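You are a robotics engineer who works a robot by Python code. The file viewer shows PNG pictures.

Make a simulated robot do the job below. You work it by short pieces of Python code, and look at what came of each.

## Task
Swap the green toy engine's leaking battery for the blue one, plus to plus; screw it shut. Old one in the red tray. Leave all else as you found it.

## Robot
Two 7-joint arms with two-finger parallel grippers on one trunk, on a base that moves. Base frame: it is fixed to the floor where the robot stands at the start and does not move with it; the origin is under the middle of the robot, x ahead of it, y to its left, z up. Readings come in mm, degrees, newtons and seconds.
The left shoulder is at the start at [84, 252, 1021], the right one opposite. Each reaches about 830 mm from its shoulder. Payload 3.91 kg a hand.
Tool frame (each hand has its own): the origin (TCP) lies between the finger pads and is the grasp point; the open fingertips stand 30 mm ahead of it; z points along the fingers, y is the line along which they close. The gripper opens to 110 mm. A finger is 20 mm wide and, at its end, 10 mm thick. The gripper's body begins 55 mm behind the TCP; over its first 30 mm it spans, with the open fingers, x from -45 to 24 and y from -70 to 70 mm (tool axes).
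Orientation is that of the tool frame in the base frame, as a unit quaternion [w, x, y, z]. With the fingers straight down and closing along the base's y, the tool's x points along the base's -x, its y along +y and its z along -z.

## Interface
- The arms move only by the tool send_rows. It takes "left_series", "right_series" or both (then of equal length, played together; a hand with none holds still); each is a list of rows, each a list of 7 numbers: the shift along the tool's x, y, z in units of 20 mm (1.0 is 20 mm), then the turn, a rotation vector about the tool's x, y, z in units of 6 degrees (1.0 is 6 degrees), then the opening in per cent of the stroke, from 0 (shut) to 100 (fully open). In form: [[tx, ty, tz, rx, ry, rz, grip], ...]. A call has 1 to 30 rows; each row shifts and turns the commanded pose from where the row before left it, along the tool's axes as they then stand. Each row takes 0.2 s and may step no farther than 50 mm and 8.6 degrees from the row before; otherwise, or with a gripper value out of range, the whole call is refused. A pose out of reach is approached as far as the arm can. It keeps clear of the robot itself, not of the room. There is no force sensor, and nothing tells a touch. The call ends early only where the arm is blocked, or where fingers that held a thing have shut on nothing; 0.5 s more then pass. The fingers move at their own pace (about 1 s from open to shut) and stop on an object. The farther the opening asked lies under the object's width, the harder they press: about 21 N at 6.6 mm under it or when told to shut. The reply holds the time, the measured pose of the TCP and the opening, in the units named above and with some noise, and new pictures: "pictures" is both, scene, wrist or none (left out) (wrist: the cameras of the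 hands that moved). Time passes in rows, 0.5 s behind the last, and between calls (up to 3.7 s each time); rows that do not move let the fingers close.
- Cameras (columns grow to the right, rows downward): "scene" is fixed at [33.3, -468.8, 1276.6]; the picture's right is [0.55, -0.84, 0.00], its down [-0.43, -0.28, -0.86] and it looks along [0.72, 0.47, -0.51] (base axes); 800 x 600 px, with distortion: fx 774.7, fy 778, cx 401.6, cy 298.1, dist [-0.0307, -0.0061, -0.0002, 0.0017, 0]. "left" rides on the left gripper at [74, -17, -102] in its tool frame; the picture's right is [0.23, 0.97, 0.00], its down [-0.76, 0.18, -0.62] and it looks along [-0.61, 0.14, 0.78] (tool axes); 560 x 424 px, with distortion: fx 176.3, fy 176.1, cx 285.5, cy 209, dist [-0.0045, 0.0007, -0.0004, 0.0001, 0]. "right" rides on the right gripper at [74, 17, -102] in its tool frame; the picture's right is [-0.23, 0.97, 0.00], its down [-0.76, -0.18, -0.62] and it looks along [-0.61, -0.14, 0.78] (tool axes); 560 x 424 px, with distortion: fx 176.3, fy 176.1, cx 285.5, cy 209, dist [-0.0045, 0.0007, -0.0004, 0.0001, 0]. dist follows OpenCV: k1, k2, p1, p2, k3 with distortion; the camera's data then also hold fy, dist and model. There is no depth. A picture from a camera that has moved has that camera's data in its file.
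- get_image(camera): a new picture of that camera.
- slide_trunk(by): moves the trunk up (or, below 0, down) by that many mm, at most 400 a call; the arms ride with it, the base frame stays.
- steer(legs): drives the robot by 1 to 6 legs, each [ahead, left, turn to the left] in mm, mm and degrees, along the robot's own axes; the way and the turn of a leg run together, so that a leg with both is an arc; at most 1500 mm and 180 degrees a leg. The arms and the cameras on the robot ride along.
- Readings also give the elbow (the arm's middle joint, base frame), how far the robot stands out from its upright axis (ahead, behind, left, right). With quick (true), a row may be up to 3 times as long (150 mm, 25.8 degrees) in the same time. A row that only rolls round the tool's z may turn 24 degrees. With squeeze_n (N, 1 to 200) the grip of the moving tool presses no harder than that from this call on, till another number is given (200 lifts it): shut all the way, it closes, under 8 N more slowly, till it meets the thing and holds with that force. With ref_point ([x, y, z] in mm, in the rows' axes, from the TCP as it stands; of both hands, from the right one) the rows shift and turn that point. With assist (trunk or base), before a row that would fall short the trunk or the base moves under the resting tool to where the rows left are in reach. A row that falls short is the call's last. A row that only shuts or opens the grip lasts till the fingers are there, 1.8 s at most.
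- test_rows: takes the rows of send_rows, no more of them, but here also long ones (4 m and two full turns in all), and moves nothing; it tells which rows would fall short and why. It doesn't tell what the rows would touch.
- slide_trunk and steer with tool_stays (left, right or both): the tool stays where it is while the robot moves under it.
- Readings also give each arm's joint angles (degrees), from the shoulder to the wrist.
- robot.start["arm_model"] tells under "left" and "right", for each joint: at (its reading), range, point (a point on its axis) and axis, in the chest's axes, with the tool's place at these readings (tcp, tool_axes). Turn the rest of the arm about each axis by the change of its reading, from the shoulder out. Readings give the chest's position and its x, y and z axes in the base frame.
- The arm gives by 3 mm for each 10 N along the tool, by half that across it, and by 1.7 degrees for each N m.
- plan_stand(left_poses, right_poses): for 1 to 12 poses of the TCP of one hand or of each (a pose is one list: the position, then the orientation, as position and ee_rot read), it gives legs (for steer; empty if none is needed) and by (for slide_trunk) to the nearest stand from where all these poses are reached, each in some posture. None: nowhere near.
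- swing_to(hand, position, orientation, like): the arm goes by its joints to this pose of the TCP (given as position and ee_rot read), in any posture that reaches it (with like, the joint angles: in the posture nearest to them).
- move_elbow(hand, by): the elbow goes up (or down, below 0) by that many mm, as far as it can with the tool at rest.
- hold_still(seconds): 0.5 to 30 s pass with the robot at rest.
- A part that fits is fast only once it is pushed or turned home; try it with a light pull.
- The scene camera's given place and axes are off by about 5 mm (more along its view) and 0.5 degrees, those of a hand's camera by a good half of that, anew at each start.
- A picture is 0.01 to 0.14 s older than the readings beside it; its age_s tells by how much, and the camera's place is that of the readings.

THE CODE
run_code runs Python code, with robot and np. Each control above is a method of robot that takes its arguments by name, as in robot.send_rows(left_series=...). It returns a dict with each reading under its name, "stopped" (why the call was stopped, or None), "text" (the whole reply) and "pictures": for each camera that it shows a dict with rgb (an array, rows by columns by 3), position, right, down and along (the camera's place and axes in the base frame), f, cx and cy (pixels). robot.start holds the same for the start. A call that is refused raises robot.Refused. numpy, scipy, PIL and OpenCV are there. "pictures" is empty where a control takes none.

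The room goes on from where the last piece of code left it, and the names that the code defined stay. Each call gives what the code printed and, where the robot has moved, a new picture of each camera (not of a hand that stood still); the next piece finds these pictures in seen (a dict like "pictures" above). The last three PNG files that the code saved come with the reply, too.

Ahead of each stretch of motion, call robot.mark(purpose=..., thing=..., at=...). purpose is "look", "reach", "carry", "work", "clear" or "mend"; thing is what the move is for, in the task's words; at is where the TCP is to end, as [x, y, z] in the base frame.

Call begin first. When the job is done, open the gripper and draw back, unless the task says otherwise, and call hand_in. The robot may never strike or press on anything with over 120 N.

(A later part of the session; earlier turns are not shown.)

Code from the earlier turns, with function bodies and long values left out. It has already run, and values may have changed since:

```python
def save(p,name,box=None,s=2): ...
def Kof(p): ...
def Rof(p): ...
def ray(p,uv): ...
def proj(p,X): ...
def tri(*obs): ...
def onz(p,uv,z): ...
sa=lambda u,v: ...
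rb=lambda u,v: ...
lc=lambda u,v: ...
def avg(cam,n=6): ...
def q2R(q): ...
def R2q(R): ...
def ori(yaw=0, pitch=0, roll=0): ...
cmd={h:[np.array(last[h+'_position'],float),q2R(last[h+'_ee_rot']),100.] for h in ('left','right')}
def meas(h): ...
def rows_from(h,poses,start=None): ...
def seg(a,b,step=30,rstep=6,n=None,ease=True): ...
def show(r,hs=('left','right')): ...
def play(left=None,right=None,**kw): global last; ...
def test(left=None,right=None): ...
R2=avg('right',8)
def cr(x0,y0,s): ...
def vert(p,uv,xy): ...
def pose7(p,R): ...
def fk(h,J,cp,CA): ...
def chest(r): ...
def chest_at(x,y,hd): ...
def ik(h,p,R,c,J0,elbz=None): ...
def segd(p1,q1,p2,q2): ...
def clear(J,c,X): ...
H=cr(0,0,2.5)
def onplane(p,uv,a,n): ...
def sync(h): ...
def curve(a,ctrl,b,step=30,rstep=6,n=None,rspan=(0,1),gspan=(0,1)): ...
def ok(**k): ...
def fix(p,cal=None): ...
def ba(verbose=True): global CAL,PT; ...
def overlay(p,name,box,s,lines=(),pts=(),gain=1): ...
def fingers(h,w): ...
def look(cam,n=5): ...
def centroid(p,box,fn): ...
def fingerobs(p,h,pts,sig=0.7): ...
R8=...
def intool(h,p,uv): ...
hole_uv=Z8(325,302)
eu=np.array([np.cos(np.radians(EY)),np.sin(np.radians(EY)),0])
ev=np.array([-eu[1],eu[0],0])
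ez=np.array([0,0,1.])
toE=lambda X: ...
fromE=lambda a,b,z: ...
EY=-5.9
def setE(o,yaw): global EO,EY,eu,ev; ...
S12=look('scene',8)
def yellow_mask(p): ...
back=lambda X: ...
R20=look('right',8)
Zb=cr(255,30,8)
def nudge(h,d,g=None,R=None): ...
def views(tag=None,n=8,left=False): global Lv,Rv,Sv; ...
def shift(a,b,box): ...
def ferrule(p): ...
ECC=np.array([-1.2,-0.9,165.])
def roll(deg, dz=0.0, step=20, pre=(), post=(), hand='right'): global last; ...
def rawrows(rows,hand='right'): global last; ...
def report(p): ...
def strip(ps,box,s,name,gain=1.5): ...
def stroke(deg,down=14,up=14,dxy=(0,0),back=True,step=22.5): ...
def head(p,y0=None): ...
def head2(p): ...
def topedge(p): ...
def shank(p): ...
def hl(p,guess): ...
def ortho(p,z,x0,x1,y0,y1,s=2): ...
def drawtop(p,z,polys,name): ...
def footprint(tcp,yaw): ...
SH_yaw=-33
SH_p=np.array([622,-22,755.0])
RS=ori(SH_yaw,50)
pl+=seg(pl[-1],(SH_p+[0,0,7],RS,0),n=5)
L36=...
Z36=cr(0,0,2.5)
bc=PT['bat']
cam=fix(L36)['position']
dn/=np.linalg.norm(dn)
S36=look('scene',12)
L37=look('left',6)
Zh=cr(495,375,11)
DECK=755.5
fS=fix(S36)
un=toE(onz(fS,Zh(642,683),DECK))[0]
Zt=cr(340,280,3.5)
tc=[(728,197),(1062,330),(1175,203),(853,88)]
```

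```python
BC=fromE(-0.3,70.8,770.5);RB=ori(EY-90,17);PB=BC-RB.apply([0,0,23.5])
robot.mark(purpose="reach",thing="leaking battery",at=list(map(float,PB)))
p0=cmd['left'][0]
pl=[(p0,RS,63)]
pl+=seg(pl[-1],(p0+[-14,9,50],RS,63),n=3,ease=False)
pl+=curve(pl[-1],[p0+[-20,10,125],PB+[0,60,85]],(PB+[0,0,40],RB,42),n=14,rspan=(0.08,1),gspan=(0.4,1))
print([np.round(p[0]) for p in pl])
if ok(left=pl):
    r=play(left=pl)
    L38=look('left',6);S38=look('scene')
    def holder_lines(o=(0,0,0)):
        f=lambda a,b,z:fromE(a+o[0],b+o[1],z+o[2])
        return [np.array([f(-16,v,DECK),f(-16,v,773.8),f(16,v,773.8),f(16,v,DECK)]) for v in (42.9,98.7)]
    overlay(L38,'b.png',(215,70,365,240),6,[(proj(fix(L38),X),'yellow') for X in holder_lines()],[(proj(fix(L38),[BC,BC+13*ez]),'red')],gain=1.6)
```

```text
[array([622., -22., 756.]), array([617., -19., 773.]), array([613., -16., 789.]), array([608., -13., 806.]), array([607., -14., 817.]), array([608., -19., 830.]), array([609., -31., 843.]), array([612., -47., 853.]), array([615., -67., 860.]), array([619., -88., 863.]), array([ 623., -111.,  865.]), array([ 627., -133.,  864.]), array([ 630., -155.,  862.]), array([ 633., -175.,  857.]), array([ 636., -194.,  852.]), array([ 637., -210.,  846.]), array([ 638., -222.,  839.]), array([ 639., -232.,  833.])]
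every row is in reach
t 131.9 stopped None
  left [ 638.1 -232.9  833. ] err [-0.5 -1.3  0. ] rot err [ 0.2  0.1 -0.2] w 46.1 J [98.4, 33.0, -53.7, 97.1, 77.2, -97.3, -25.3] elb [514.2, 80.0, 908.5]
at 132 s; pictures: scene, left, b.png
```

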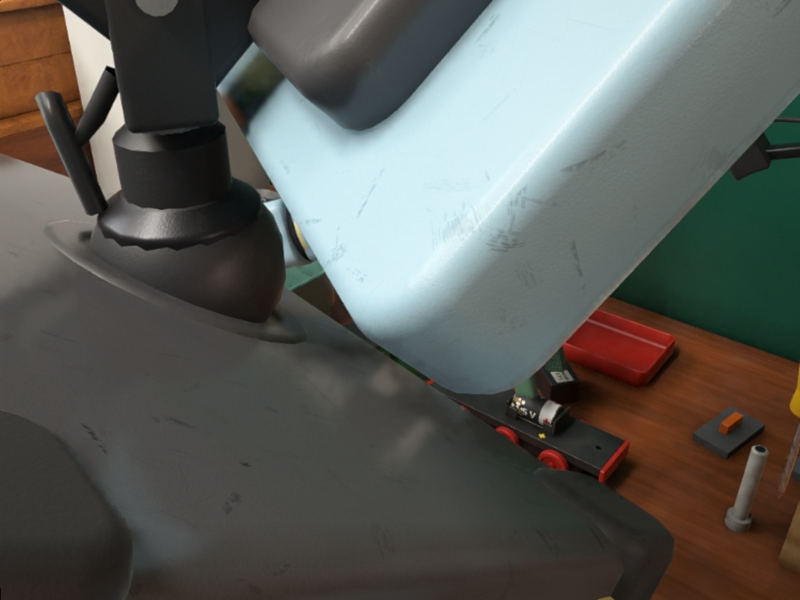

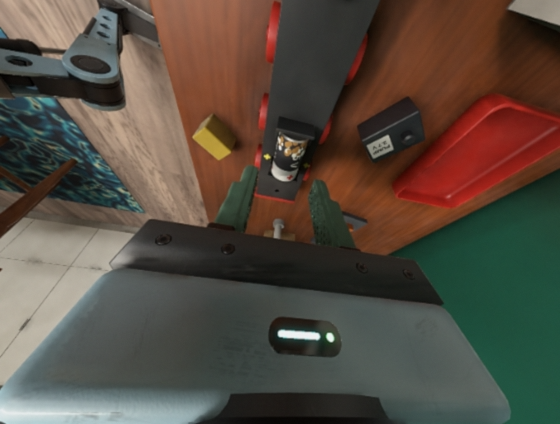

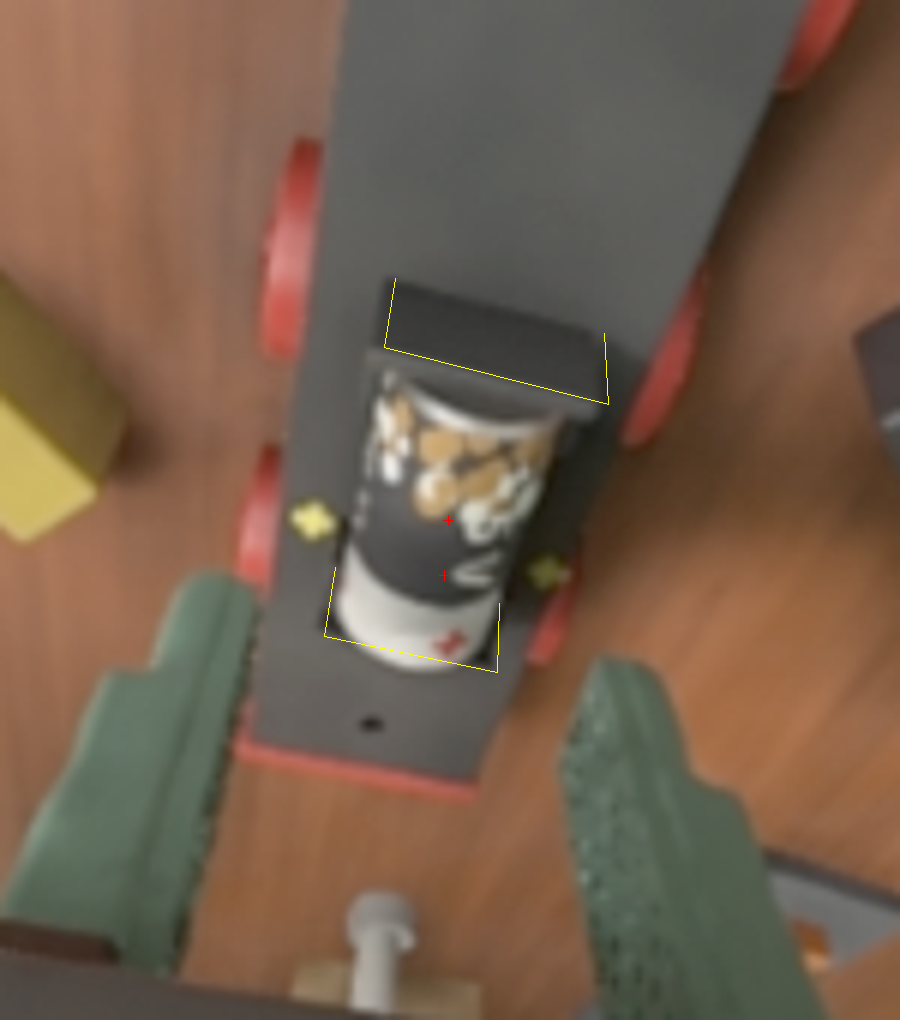

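```python
PBc=PB+[0,0.6,0]
pl=seg(cmd['left'],(PBc,RB,35),n=5)+[(PBc,RB,0)]
r=play(left=pl)
L39=look('left',8);S39=look('scene',8);old_pose=meas('left');print(toE(old_pose[0]+old_pose[1].apply([0,0,23.5])))
if 22<r['left_gripper_width']<28:
    robot.mark(purpose="carry",thing="leaking battery to the red tray",at=[838,-252,760])
    r=play(left=seg(cmd['left'],nudge('left',8*ez),n=3))
    L40=look('left',6);S40=look('scene',6)
    print('chassis',shift(S39,S40,(585,440,632,480)),'battery in hand',shift(L39,L40,(270,150,305,200)))
    strip([S39,S40],(490,370,640,490),4,'a.png',1.7)
```

```text
t 133.8 stopped None
  left [ 639.2 -232.2  793.5] err [ 0.6 -1.2  0.5] rot err [ 0.1 -0.  -0.1] w 24.8 J [94.6, 33.2, -55.1, 96.3, 74.1, -93.6, -27.1] elb [506.3, 82.7, 888.8]
[  0.3  70.3 771. ]
t 134.9 stopped None
  left [ 638.9 -233.6  801.5] err [ 0.3 -2.6  0.5] rot err [ 0.1 -0.  -0.1] w 24.8 J [95.2, 33.3, -54.7, 96.7, 74.7, -94.4, -26.7] elb [510.3, 83.4, 892.0]
chassis (0.81, -6.36, 0.94) battery in hand (0.01, -0.03, 1.0)
at 135 s; pictures: scene, left, a.png
```

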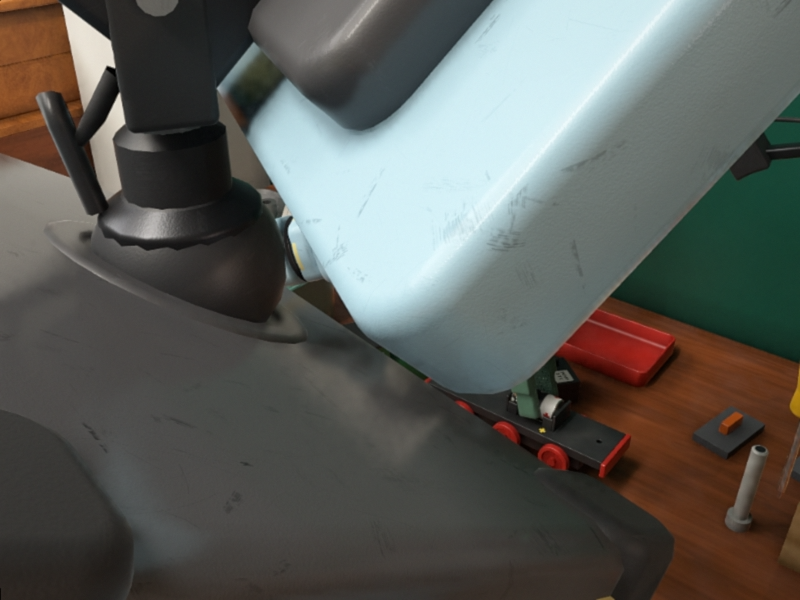

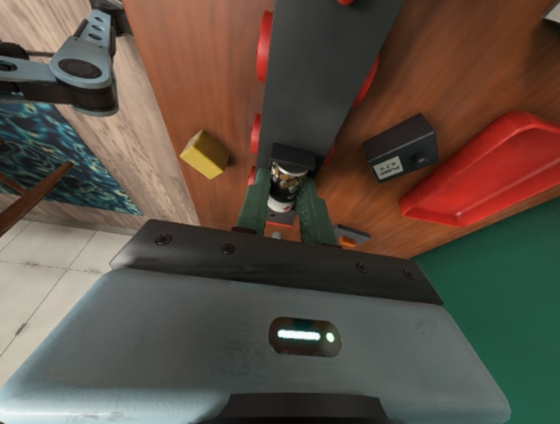

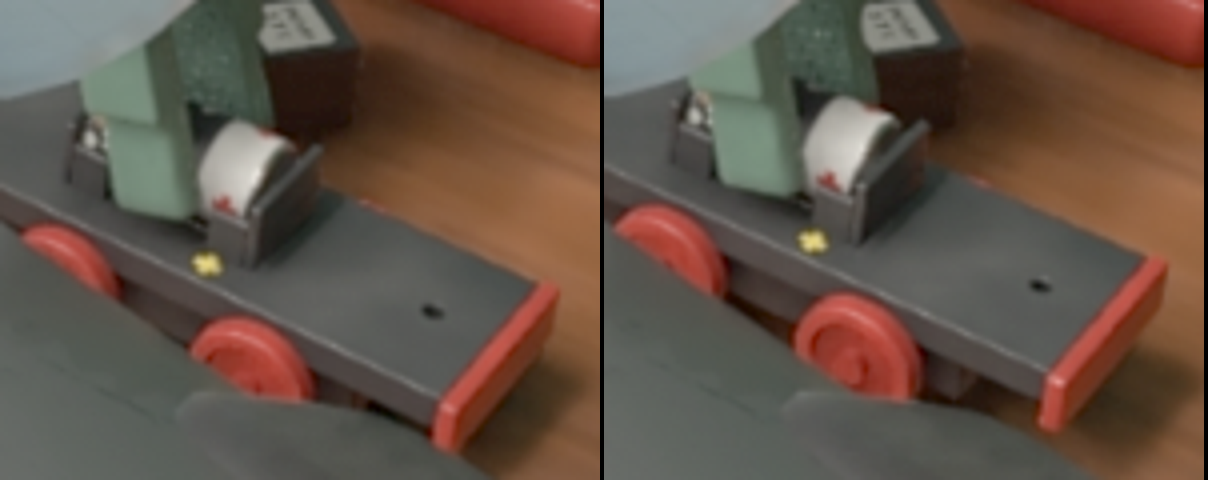

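```python
Ry=ori(-96.5)
HOLE=onz(fix(R8),hole_uv,790.5);print(HOLE,PT['blk'])
pH=np.array([HOLE[0],HOLE[1],801])-Ry.apply(ECC)
robot.mark(purpose="carry",thing="yellow screwdriver to its block, to free a hand for the engine",at=list(map(float,pH-[0,0,73])))
pl=seg(cmd['left'],nudge('left',-8*ez),n=3)
pr=curve(cmd['right'],[[572,-580,980],[575,-640,980]],(pH,Ry,0),n=10)
print([np.round(p[0]) for p in pr])
if ok(left=pl,right=pr):
    r=play(left=pl,right=pr)
    R41=look('right',8);S41=look('scene');print('chassis',shift(S39,S41,(585,440,632,480)))
    overlay(R41,'a.png',(260,110,310,160),16,pts=[(proj(fix(R41),HOLE),'red'),(proj(fix(R41),meas('right')[0]+meas('right')[1].apply([ECC,ECC+[0,0,10.5]])),'blue')],gain=1.2)
```

```text
[ 637.1 -625.3  790.5] [ 599.5 -677.8  789.8]
[array([ 588., -483.,  978.]), array([ 586., -500.,  979.]), array([ 583., -521.,  979.]), array([ 581., -544.,  979.]), array([ 581., -568.,  979.]), array([ 583., -593.,  978.]), array([ 592., -614.,  976.]), array([ 609., -625.,  972.]), array([ 626., -626.,  969.]), array([ 638., -624.,  966.])]
every row is in reach
t 137.4 stopped None
  left [ 637.5 -232.2  793.8] err [-1.1 -1.2  0.8] rot err [ 0.2  0.1 -0.1] w 24.8 J [94.6, 33.4, -54.9, 96.6, 74.1, -93.8, -27.1] elb [505.0, 85.2, 892.5]
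  right [ 635.8 -627.2  966.5] err [-2.3 -3.   0.5] rot err [-0.2  0.2 -0.6] w 27.0 J [138.9, 24.2, -92.8, 54.3, 98.8, -100.3, 111.7] elb [336.8, -675.8, 1095.1]
chassis (-1.01, -0.11, 0.99)
at 137 s; pictures: scene, right, left, a.png
```

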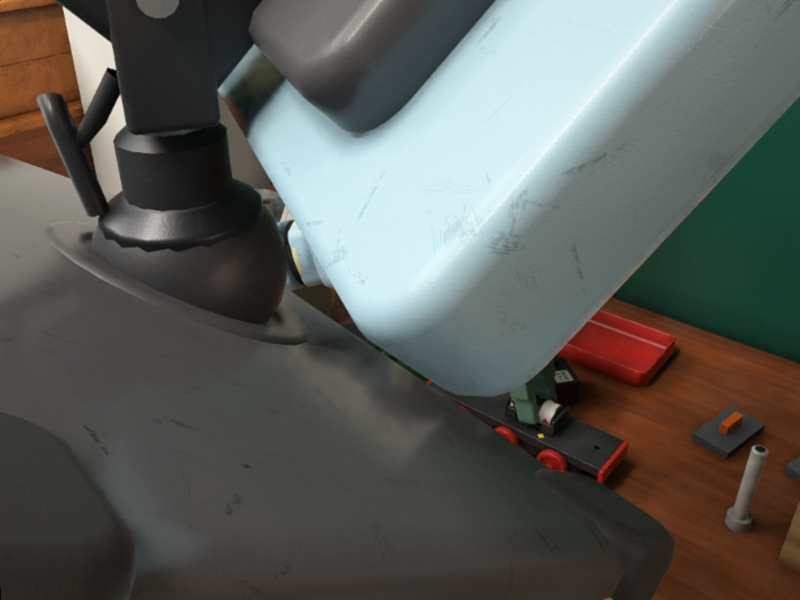

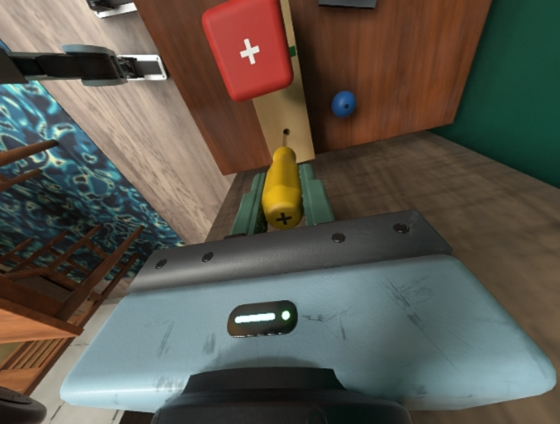

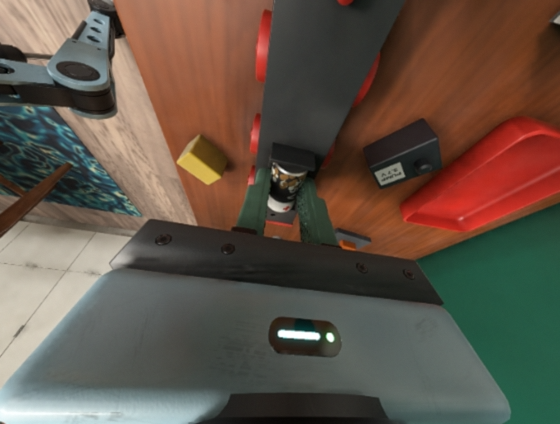

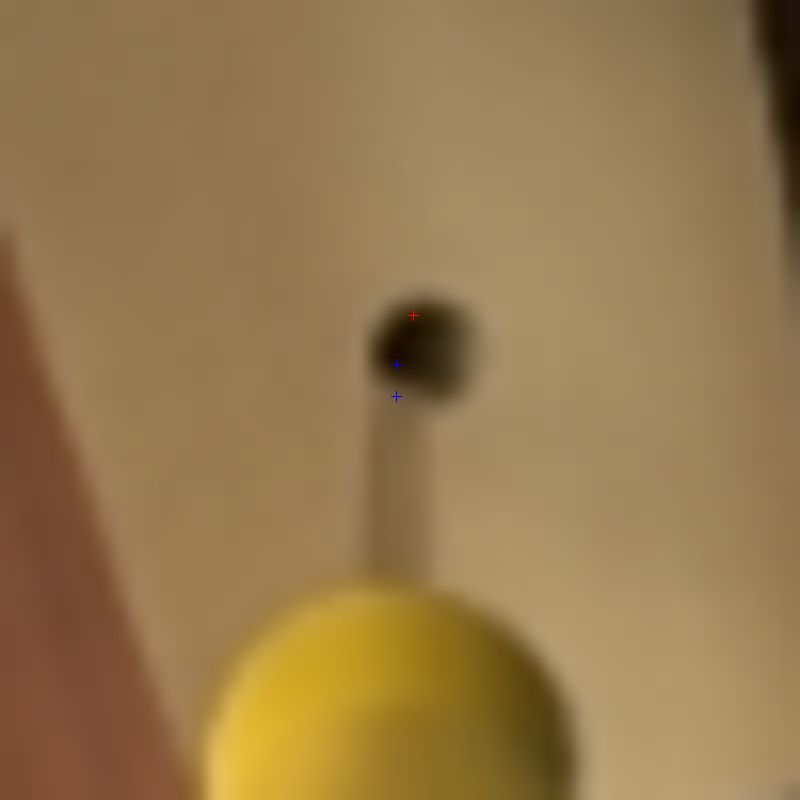

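```python
Z41=cr(260,110,16);pr_,Rr_=meas('right')
h=onz(fix(R41),Z41(424,350),790.5);dxy=h-(pr_+Rr_.apply(ECC+[0,0,10.5]));dxy[2]=0;print(h,dxy)
a=nudge('right',dxy-3*ez)
pr=[a]+seg(a,(a[0]-69.5*ez,a[1],0),n=7)
r=play(right=pr)
R42=look('right');print('slip in hand',shift(R41,R42,(272,205,298,228)))
drv_rest_cmd=[cmd['right'][0].copy(),cmd['right'][1]];drv_rest=meas('right');drv_above_cmd=[a[0].copy(),a[1]]
```

```text
[ 637.  -628.5  790.5] [2.8 0.3 0. ]
t 139.2 stopped None
  right [ 638.  -624.3  895.6] err [-2.9 -0.4  2.1] rot err [-0.2  0.1 -0.3] w 27.0 J [132.2, 26.3, -92.8, 59.3, 95.3, -94.1, 114.0] elb [338.2, -685.9, 1060.3]
slip in hand (-0.15, -0.43, 0.99)
at 139 s; pictures: scene, right
```

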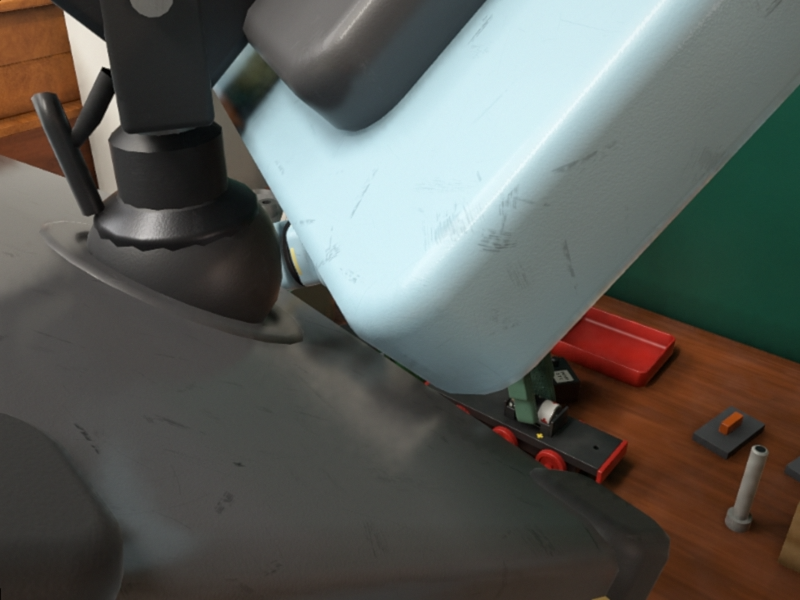

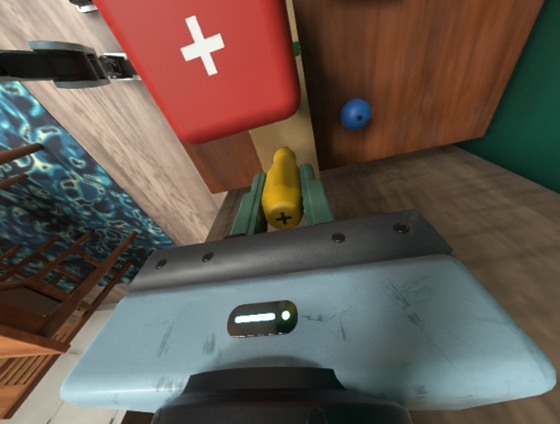

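```python
S42=look('scene');fS=fix(S42)
print('hub',toE(onplane(fix(S12),Zt(738,655),fromE(-33,0,0),eu)),'wheel top',toE(onplane(fix(S12),Zt(738,601),fromE(-31,0,0),eu)))
print('wheel faces',[toE(onz(fix(R20),Zb(*q),742)) for q in [(103,470),(447,440)]],'deck edges',[toE(onz(fix(L38),cr(215,70,6)(*q),DECK)) for q in [(312,250),(700,260)]])
sh=shift(S36,S42,(585,440,632,480));dch=onz(fS,np.array(Zh(1137,800))+sh[:2],DECK)-onz(fS,Zh(1137,800),DECK);print('chassis moved',sh,dch)
print('sponge',[toE(onz(fix(R20),q,748)) for q in [(231,71),(251.5,85.5),(246,99),(226,84)]])
RW=ori(EY+90,28);PW=fromE(-0.4,22,757)+dch
robot.mark(purpose="reach",thing="toy engine's chassis (to hold it down)",at=list(map(float,PW)))
p0=cmd['right'][0]
pr=[(p0,Ry,42)];pr+=seg(pr[-1],(p0+[0,0,70],Ry,42),n=3,ease=False)
pr+=curve(pr[-1],[p0+[-10,10,150],[600,-450,1050],PW+[0,-30,170]],(PW+[0,0,50],RW,73),n=26,gspan=(0.3,0.9))
# even turning rate
from scipy.spatial.transform import Slerp
for i in range(26):
    s=(i+1)/26;p,_,g=pr[4+i];pr[4+i]=(p,ori(-96.5+s*(EY+90+96.5),28*np.clip((s-0.3)/0.7,0,1)),g)
print([np.round(p[0]) for p in pr])
if ok(right=pr):
    r=play(right=pr)
    R43=look('right');S43=look('scene')
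    fl=[X-[0,0,50] for X in fingers('right',r['right_gripper_width'])]
    overlay(R43,'a.png',(180,60,400,250),5,[(proj(fix(R43),X),'yellow') for X in fl],gain=1.6)
```

```text
hub [-33.   33.2 732.9] wheel top [-31.   36.3 750. ]
wheel faces [array([-34.7,  36. , 742. ]), array([ 35.8,  32.3, 742. ])] deck edges [array([-28.4,  99.6, 755.5]), array([ 25.1, 112.2, 755.5])]
chassis moved (-2.28, -0.01, 0.98) [-1.2  1.9  0. ]
sponge [array([-85.7,  65.1, 748. ]), array([-58.8,  43.2, 748. ]), array([-72.4,  26.2, 748. ]), array([-98.8,  50.2, 748. ])]
[array([ 641., -624.,  894.]), array([ 641., -624.,  917.]), array([ 641., -624.,  940.]), array([ 641., -624.,  964.]), array([ 640., -622.,  973.]), array([ 638., -617.,  983.]), array([ 635., -609.,  994.]), array([ 633., -597., 1003.]), array([ 630., -582., 1009.]), array([ 627., -565., 1014.]), array([ 625., -547., 1015.]), array([ 623., -527., 1015.]), array([ 622., -507., 1012.]), array([ 621., -486., 1007.]), array([ 620., -466., 1000.]), array([ 620., -445.,  992.]), array([ 620., -426.,  981.]), array([ 621., -407.,  970.]), array([ 622., -389.,  957.]), array([ 623., -372.,  943.]), array([ 624., -357.,  929.]), array([ 626., -343.,  914.]), array([ 627., -331.,  898.]), array([ 628., -320.,  883.]), array([ 629., -310.,  868.]), array([ 630., -303.,  854.]), array([ 631., -296.,  840.]), array([ 631., -291.,  828.]), array([ 631., -288.,  816.]), array([ 632., -285.,  807.])]
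every row is in reach
t 145.9 stopped None
  right [ 631.9 -285.5  807.7] err [ 0.3 -0.4  0.7] rot err [-0.1 -0.  -0.3] w 80.1 J [115.1, 5.4, -83.0, 68.7, 96.5, -70.0, -39.7] elb [387.5, -574.7, 969.2]
at 146 s; pictures: scene, right, a.png
```

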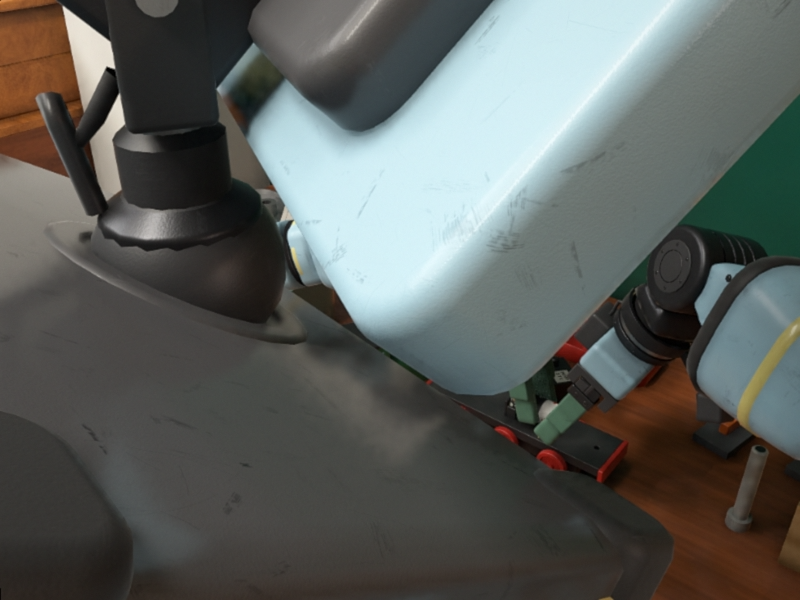

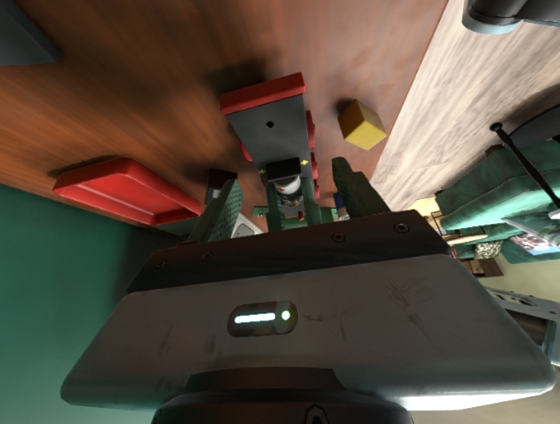

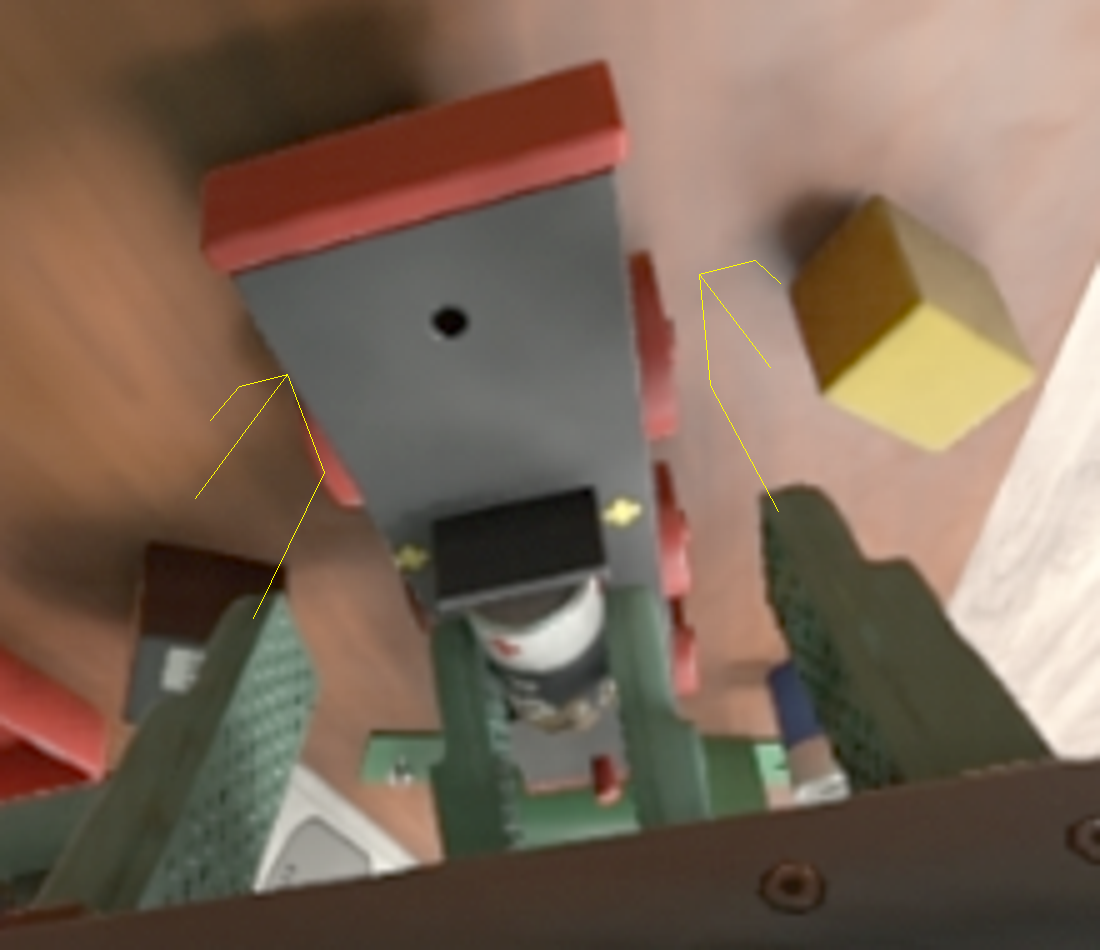

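```python
PW2=PW+[0,-0.5,-1.5]
r=play(right=seg(cmd['right'],(PW2,RW,73),n=5)+[(PW2,RW,0)])
S44=look('scene');R44=look('right');print('chassis',shift(S36,S44,(600,440,632,480)))
if 50<r['right_gripper_width']<73:
    robot.mark(purpose="work",thing="pull the leaking battery out of its clips",at=list(map(float,cmd['left'][0]+[0,0,26])))
    r=play(left=seg(cmd['left'],nudge('left',16*ez),n=6,ease=False),right=[nudge('right',-1*ez)])
    S45=look('scene');R45=look('right');L45=look('left')
    strip([R44,R45],(210,70,370,240),4,'a.png',1.7)
    strip([S44,S45],(490,370,640,490),4,'b.png',1.7)
```

```text
t 148.1 stopped None
  right [ 632.  -286.4  756.7] err [ 0.4 -0.8  1.2] rot err [-0.1 -0.2 -0.5] w 68.2 J [110.2, 5.0, -84.3, 66.8, 93.2, -66.7, -42.2] elb [384.3, -573.0, 939.2]
chassis (-6.01, 6.61, 0.52)
t 149.8 stopped None
  left [ 638.7 -230.8  810.7] err [0.1 0.2 1.7] rot err [ 0.4  0.1 -0.1] w 24.8 J [96.0, 33.2, -54.2, 96.8, 75.2, -95.4, -26.4] elb [510.2, 84.1, 895.9]
  right [ 632.2 -285.9  756.7] err [ 0.6 -0.3  2.2] rot err [-0.1 -0.2 -0.5] w 68.2 J [110.1, 4.9, -84.3, 66.7, 93.2, -66.8, -42.2] elb [384.3, -573.0, 939.2]
at 150 s; pictures: scene, right, left, a.png, b.png
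```

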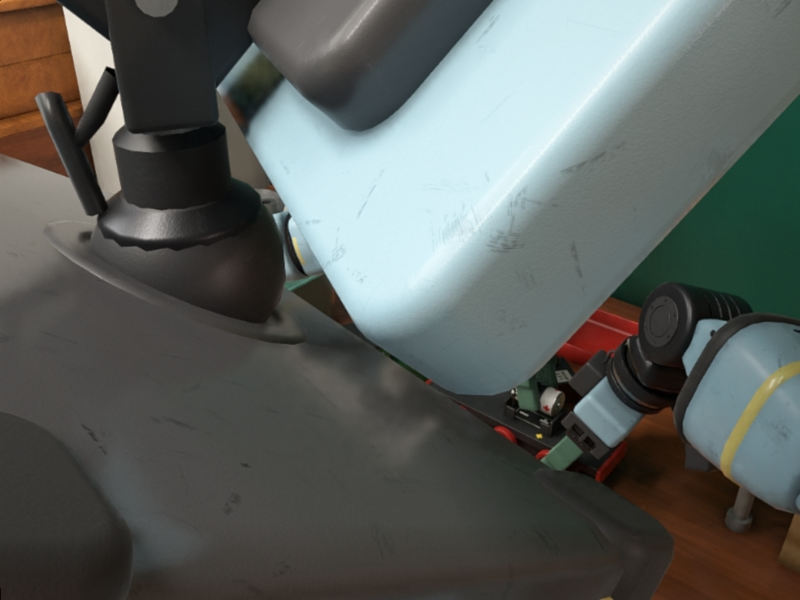

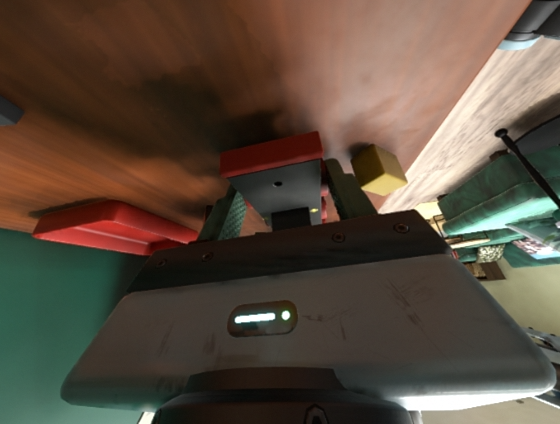

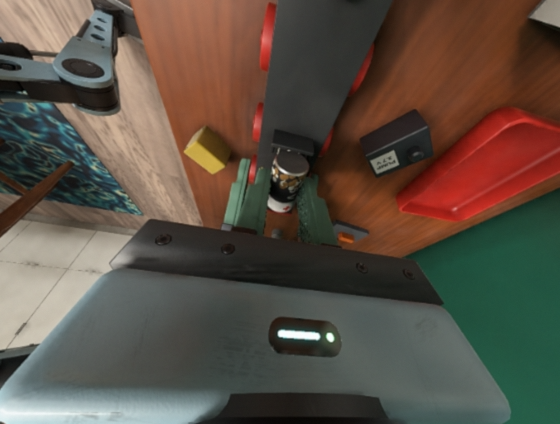

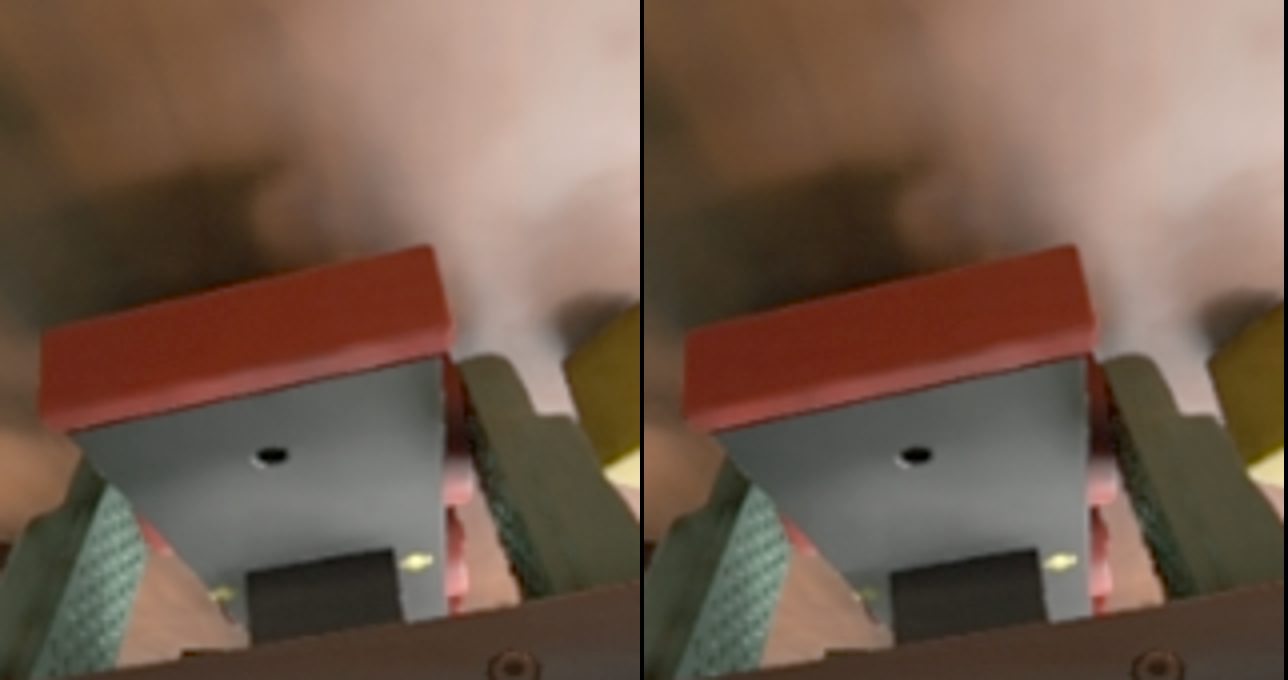

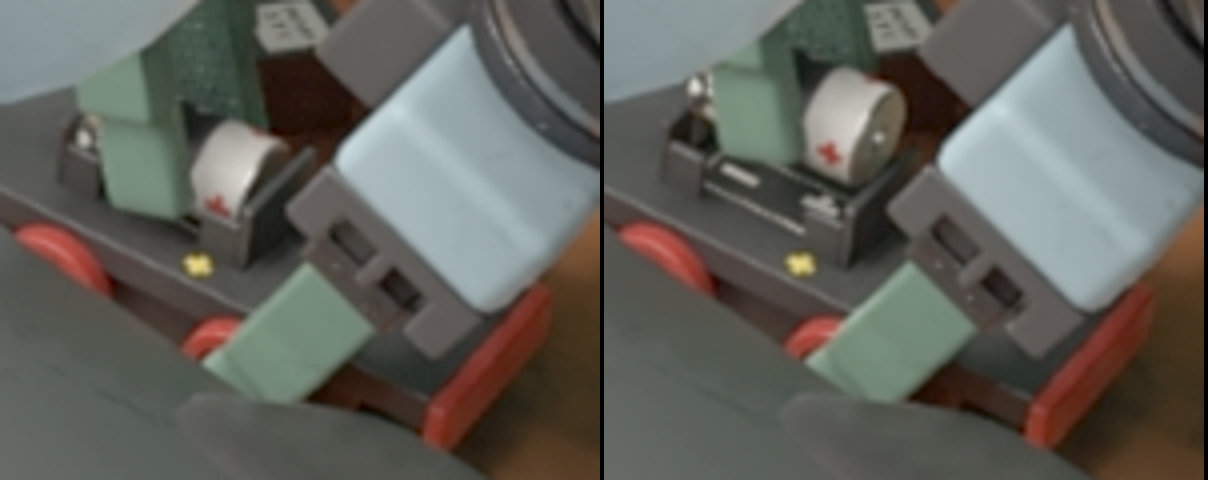

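```python
RT=ori(-30,17);BT=np.array([845,-252,0.]);PTR=BT+[0,0,737]-RT.apply([0,0,23.5])
robot.mark(purpose="carry",thing="leaking battery to the red tray",at=list(map(float,PTR)))
p0=cmd['left'][0]
pl=seg(cmd['left'],nudge('left',22*ez),n=2,ease=False)
pl+=curve(pl[-1],[p0+[20,15,50],PTR+[-30,0,100]],(PTR+[0,0,30],RT,0),n=14,rspan=(0.2,1))
q0=cmd['right'][0]
pr=[(q0,RW,73)];q1=q0-18*ev+42*ez
pr+=seg(pr[-1],(q1,RW,73),n=3,ease=False)
pE=drv_rest_cmd[0]+[-2,0,66]
cv=curve(pr[-1],[q1+[0,-45,120],[600,-450,1050],pE+[-10,10,85]],(pE,Ry,42),n=26,gspan=(0.2,0.9))
for i in range(26):
    s=(i+1)/26;p,_,g=cv[i];pr.append((p,ori(EY+90-s*(EY+90+96.5),28*(1-np.clip(s/0.7,0,1))),g))
print([np.round(p[0]) for p in pl])
if ok(left=pl,right=pr):
    r=play(left=pl,right=pr)
    L46=look('left');S46=look('scene',10);R46=look('right')
    overlay(L46,'a.png',(130,40,440,260),4,pts=[(proj(fix(L46),BT+[0,0,723]),'yellow')],gain=1.5)
    overlay(S46,'b.png',(490,280,700,490),5,gain=1.7)
```

```text
[array([ 639., -231.,  820.]), array([ 639., -231.,  831.]), array([ 646., -228.,  837.]), array([ 657., -227.,  842.]), array([ 672., -227.,  846.]), array([ 689., -229.,  848.]), array([ 707., -230.,  849.]), array([ 727., -233.,  848.]), array([ 747., -236.,  845.]), array([ 766., -239.,  841.]), array([ 785., -242.,  835.]), array([ 801., -244.,  828.]), array([ 816., -246.,  818.]), array([ 827., -248.,  808.]), array([ 835., -248.,  798.]), array([ 839., -249.,  789.])]
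every row is in reach
t 156.2 stopped None
  left [ 837.6 -248.4  788. ] err [-1.4  0.2 -1.5] rot err [ 0.1  0.3 -0.2] w 24.8 J [109.4, 10.6, -55.8, 38.9, 54.1, -80.1, 7.4] elb [529.8, -54.0, 953.6]
  right [ 636.4 -626.4  957.3] err [-2.5 -2.5 -2.2] rot err [ 0.1  0.2 -0.7] w 46.6 J [137.9, 24.9, -92.4, 55.8, 98.2, -99.6, 112.7] elb [338.2, -678.8, 1093.6]
at 156 s; pictures: scene, right, left, a.png, b.png
```

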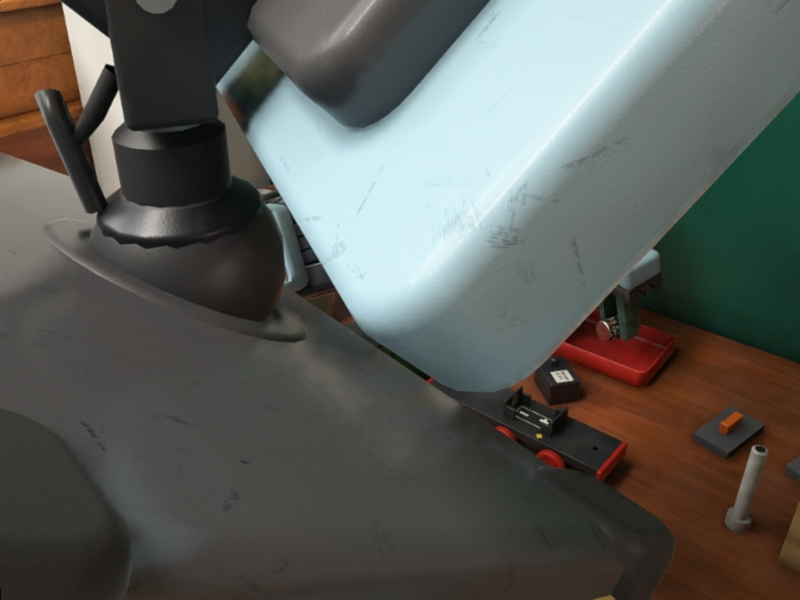

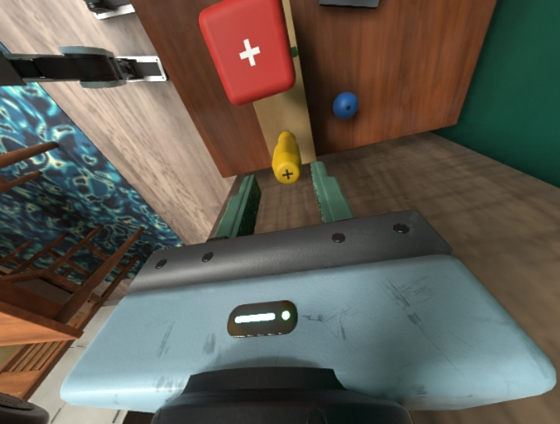

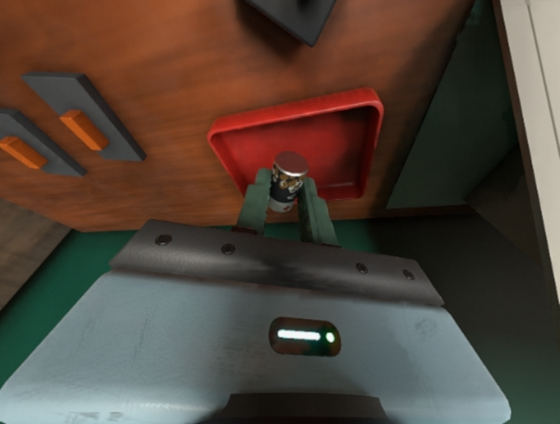

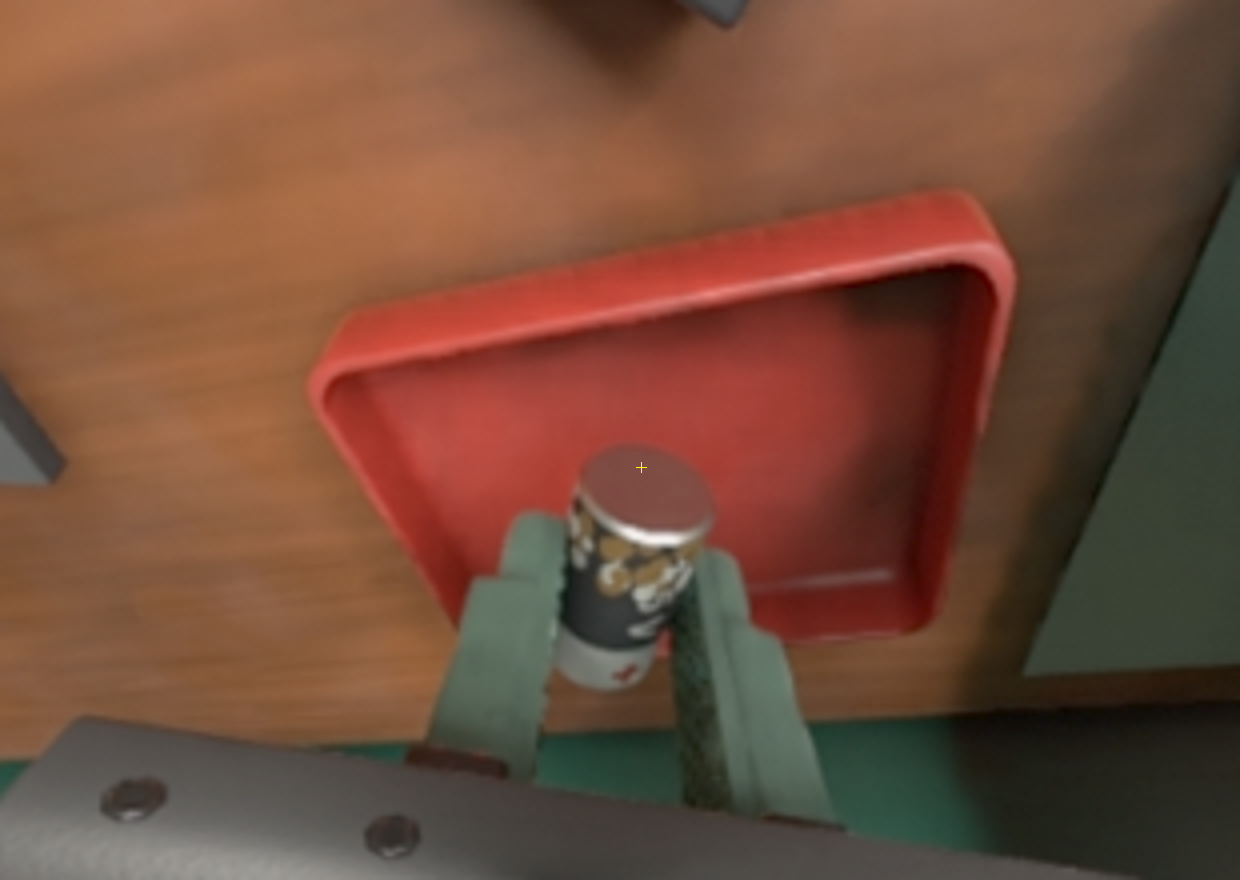

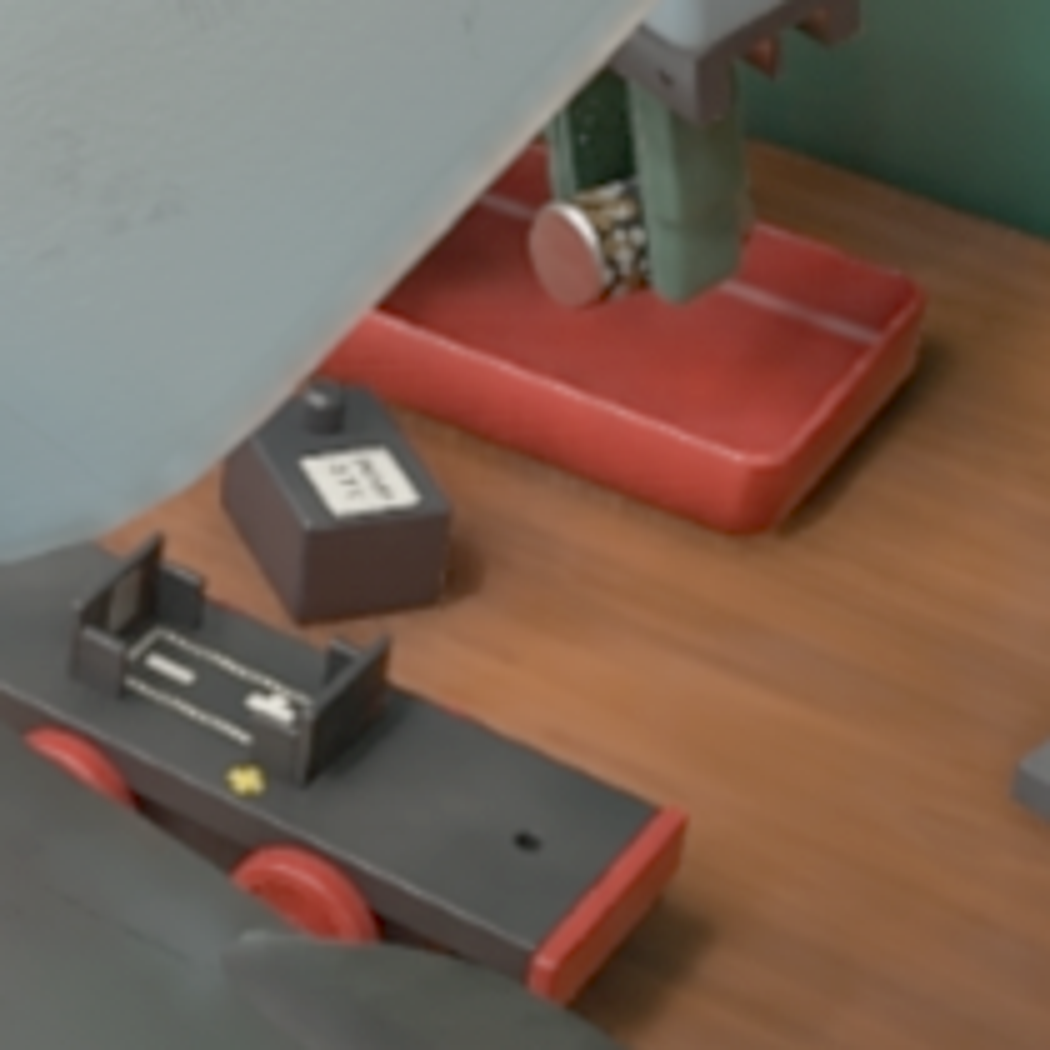

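```python
pl=seg(cmd['left'],nudge('left',-29*ez),n=4)
r=play(left=pl)
RG=ori(-42,70);BB=np.array([576.4,-89.2,745.]);PG=BB-RG.apply([0,0,22.5])
robot.mark(purpose="reach",thing="blue battery",at=list(map(float,PG)))
p0=cmd['left'][0]
pl=[(p0,RT,36)];pl+=seg(pl[-1],(p0+[-3,0,36],RT,36),n=2,ease=False)
pl+=curve(pl[-1],[p0+[-30,5,130],PG+[30,-40,150]],(PG+[0,0,45],RG,40),n=14,rspan=(0.15,1))
print([np.round(p[0]) for p in pl])
if ok(left=pl+[(PG,RG,40)]):
    r=play(left=pl)
    L47=look('left');S47=look('scene',10)
    th=np.linspace(0,2*np.pi,40);circ=lambda c,z:np.c_[c[0]+12.9*np.cos(th),c[1]+12.9*np.sin(th),np.full(40,z)]
    overlay(L47,'a.png',(200,40,400,250),5,[(proj(fix(L47),circ(BB,z)),'yellow') for z in (720.5,768)]+[(proj(fix(L47),X),'yellow') for X in fingers('left',r['left_gripper_width'])],gain=1.5)
```

```text
t 157.4 stopped None
  left [ 840.3 -249.4  761.6] err [ 1.3 -0.8  1.1] rot err [ 0.2  0.4 -0.2] w 24.8 J [107.8, 9.2, -55.8, 35.5, 53.4, -76.8, 5.8] elb [531.0, -59.5, 943.3]
[array([ 839., -249.,  760.]), array([ 838., -249.,  778.]), array([ 836., -249.,  796.]), array([ 830., -247.,  811.]), array([ 818., -241.,  828.]), array([ 799., -232.,  843.]), array([ 777., -220.,  855.]), array([ 750., -205.,  864.]), array([ 722., -189.,  870.]), array([ 694., -171.,  872.]), array([ 665., -153.,  870.]), array([ 638., -136.,  865.]), array([ 613., -119.,  855.]), array([ 592., -104.,  843.]), array([577., -91., 828.]), array([566., -81., 812.]), array([561., -75., 798.])]
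every row is in reach
t 161.5 stopped None
  left [563.5 -77.1 801.3] err [ 2.8 -2.   3.6] rot err [-0.1 -0.   0. ] w 43.0 J [27.4, 83.4, -28.2, 140.3, -20.5, -28.9, 87.6] elb [318.1, 309.4, 967.7]
at 162 s; pictures: scene, left, a.png
```

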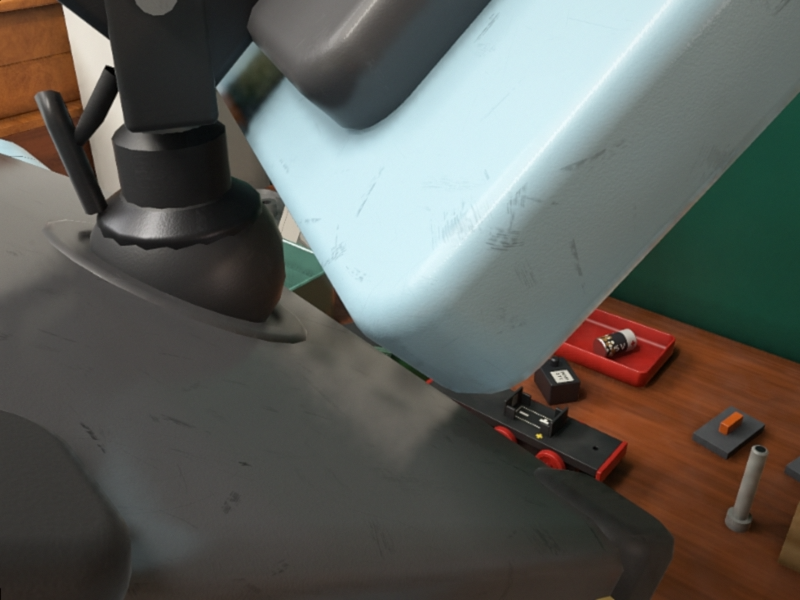

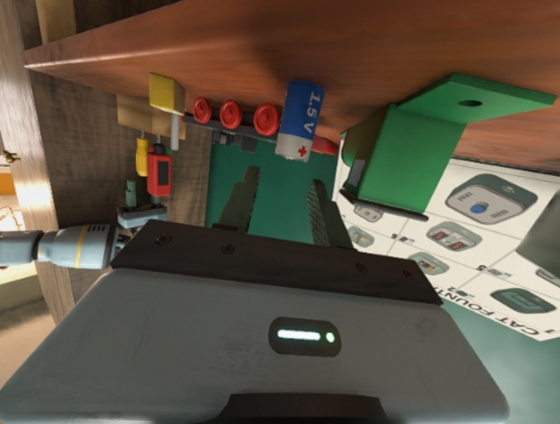

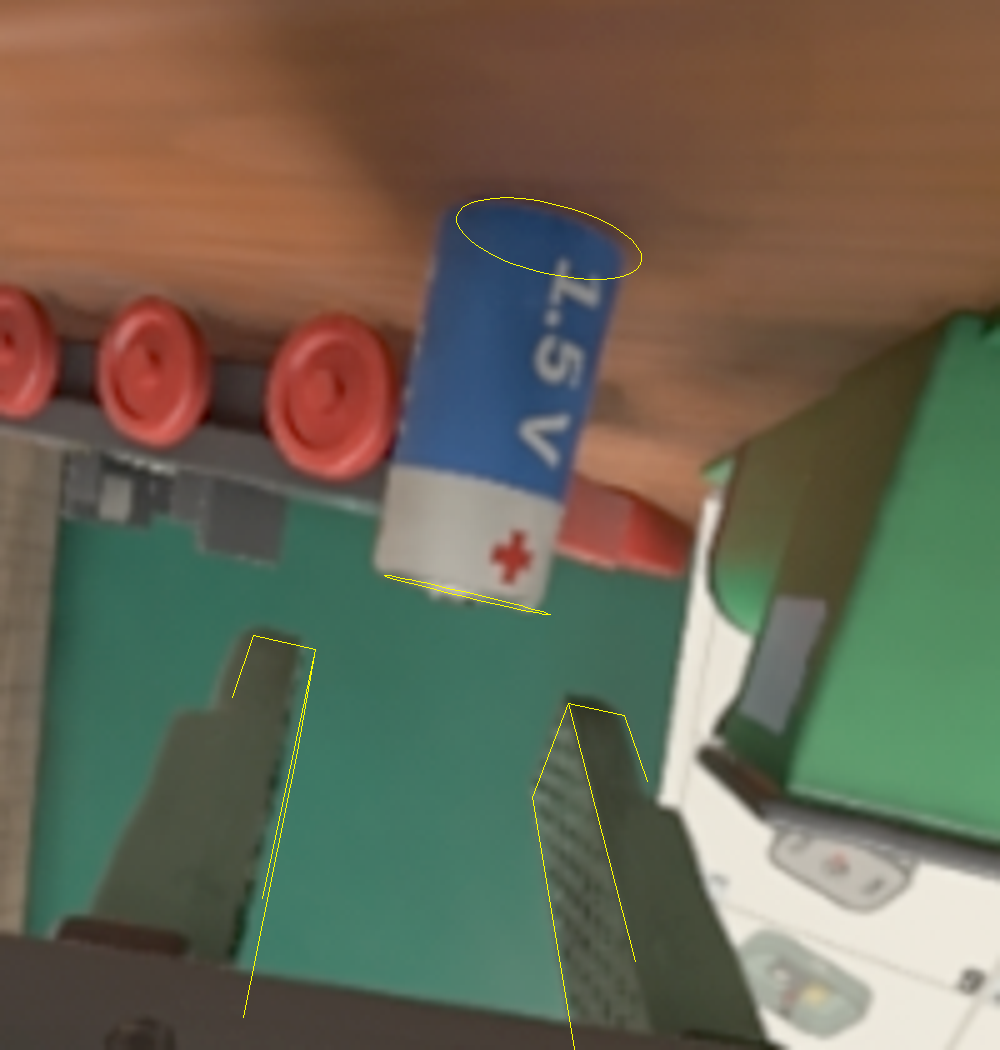

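```python
biasL=np.array([0.9,-1.2,1.0])
tg=PG-biasL-0.8*RG.apply([0,1,0])
r=play(left=seg(cmd['left'],(tg,RG,35),n=5))
L48=look('left')
pl_,Rl_=meas('left');print('battery in tool',Rl_.inv().apply(BB-pl_))
overlay(L48,'a.png',(220,120,360,250),7,[(proj(fix(L48),circ(BB,z)),'yellow') for z in (720.5,768)]+[(proj(fix(L48),X),'yellow') for X in fingers('left',r['left_gripper_width'])],gain=1.5)
```

```text
t 163.0 stopped None
  left [560.7 -76.8 751.3] err [ 1.4 -2.4 -0.4] rot err [-0.1 -0.   0.2] w 39.9 J [22.9, 76.1, -29.2, 134.8, -28.8, -25.9, 87.4] elb [304.0, 305.1, 925.2]
battery in tool [-0.9  1.2 20.9]
at 163 s; pictures: scene, left, a.png
```

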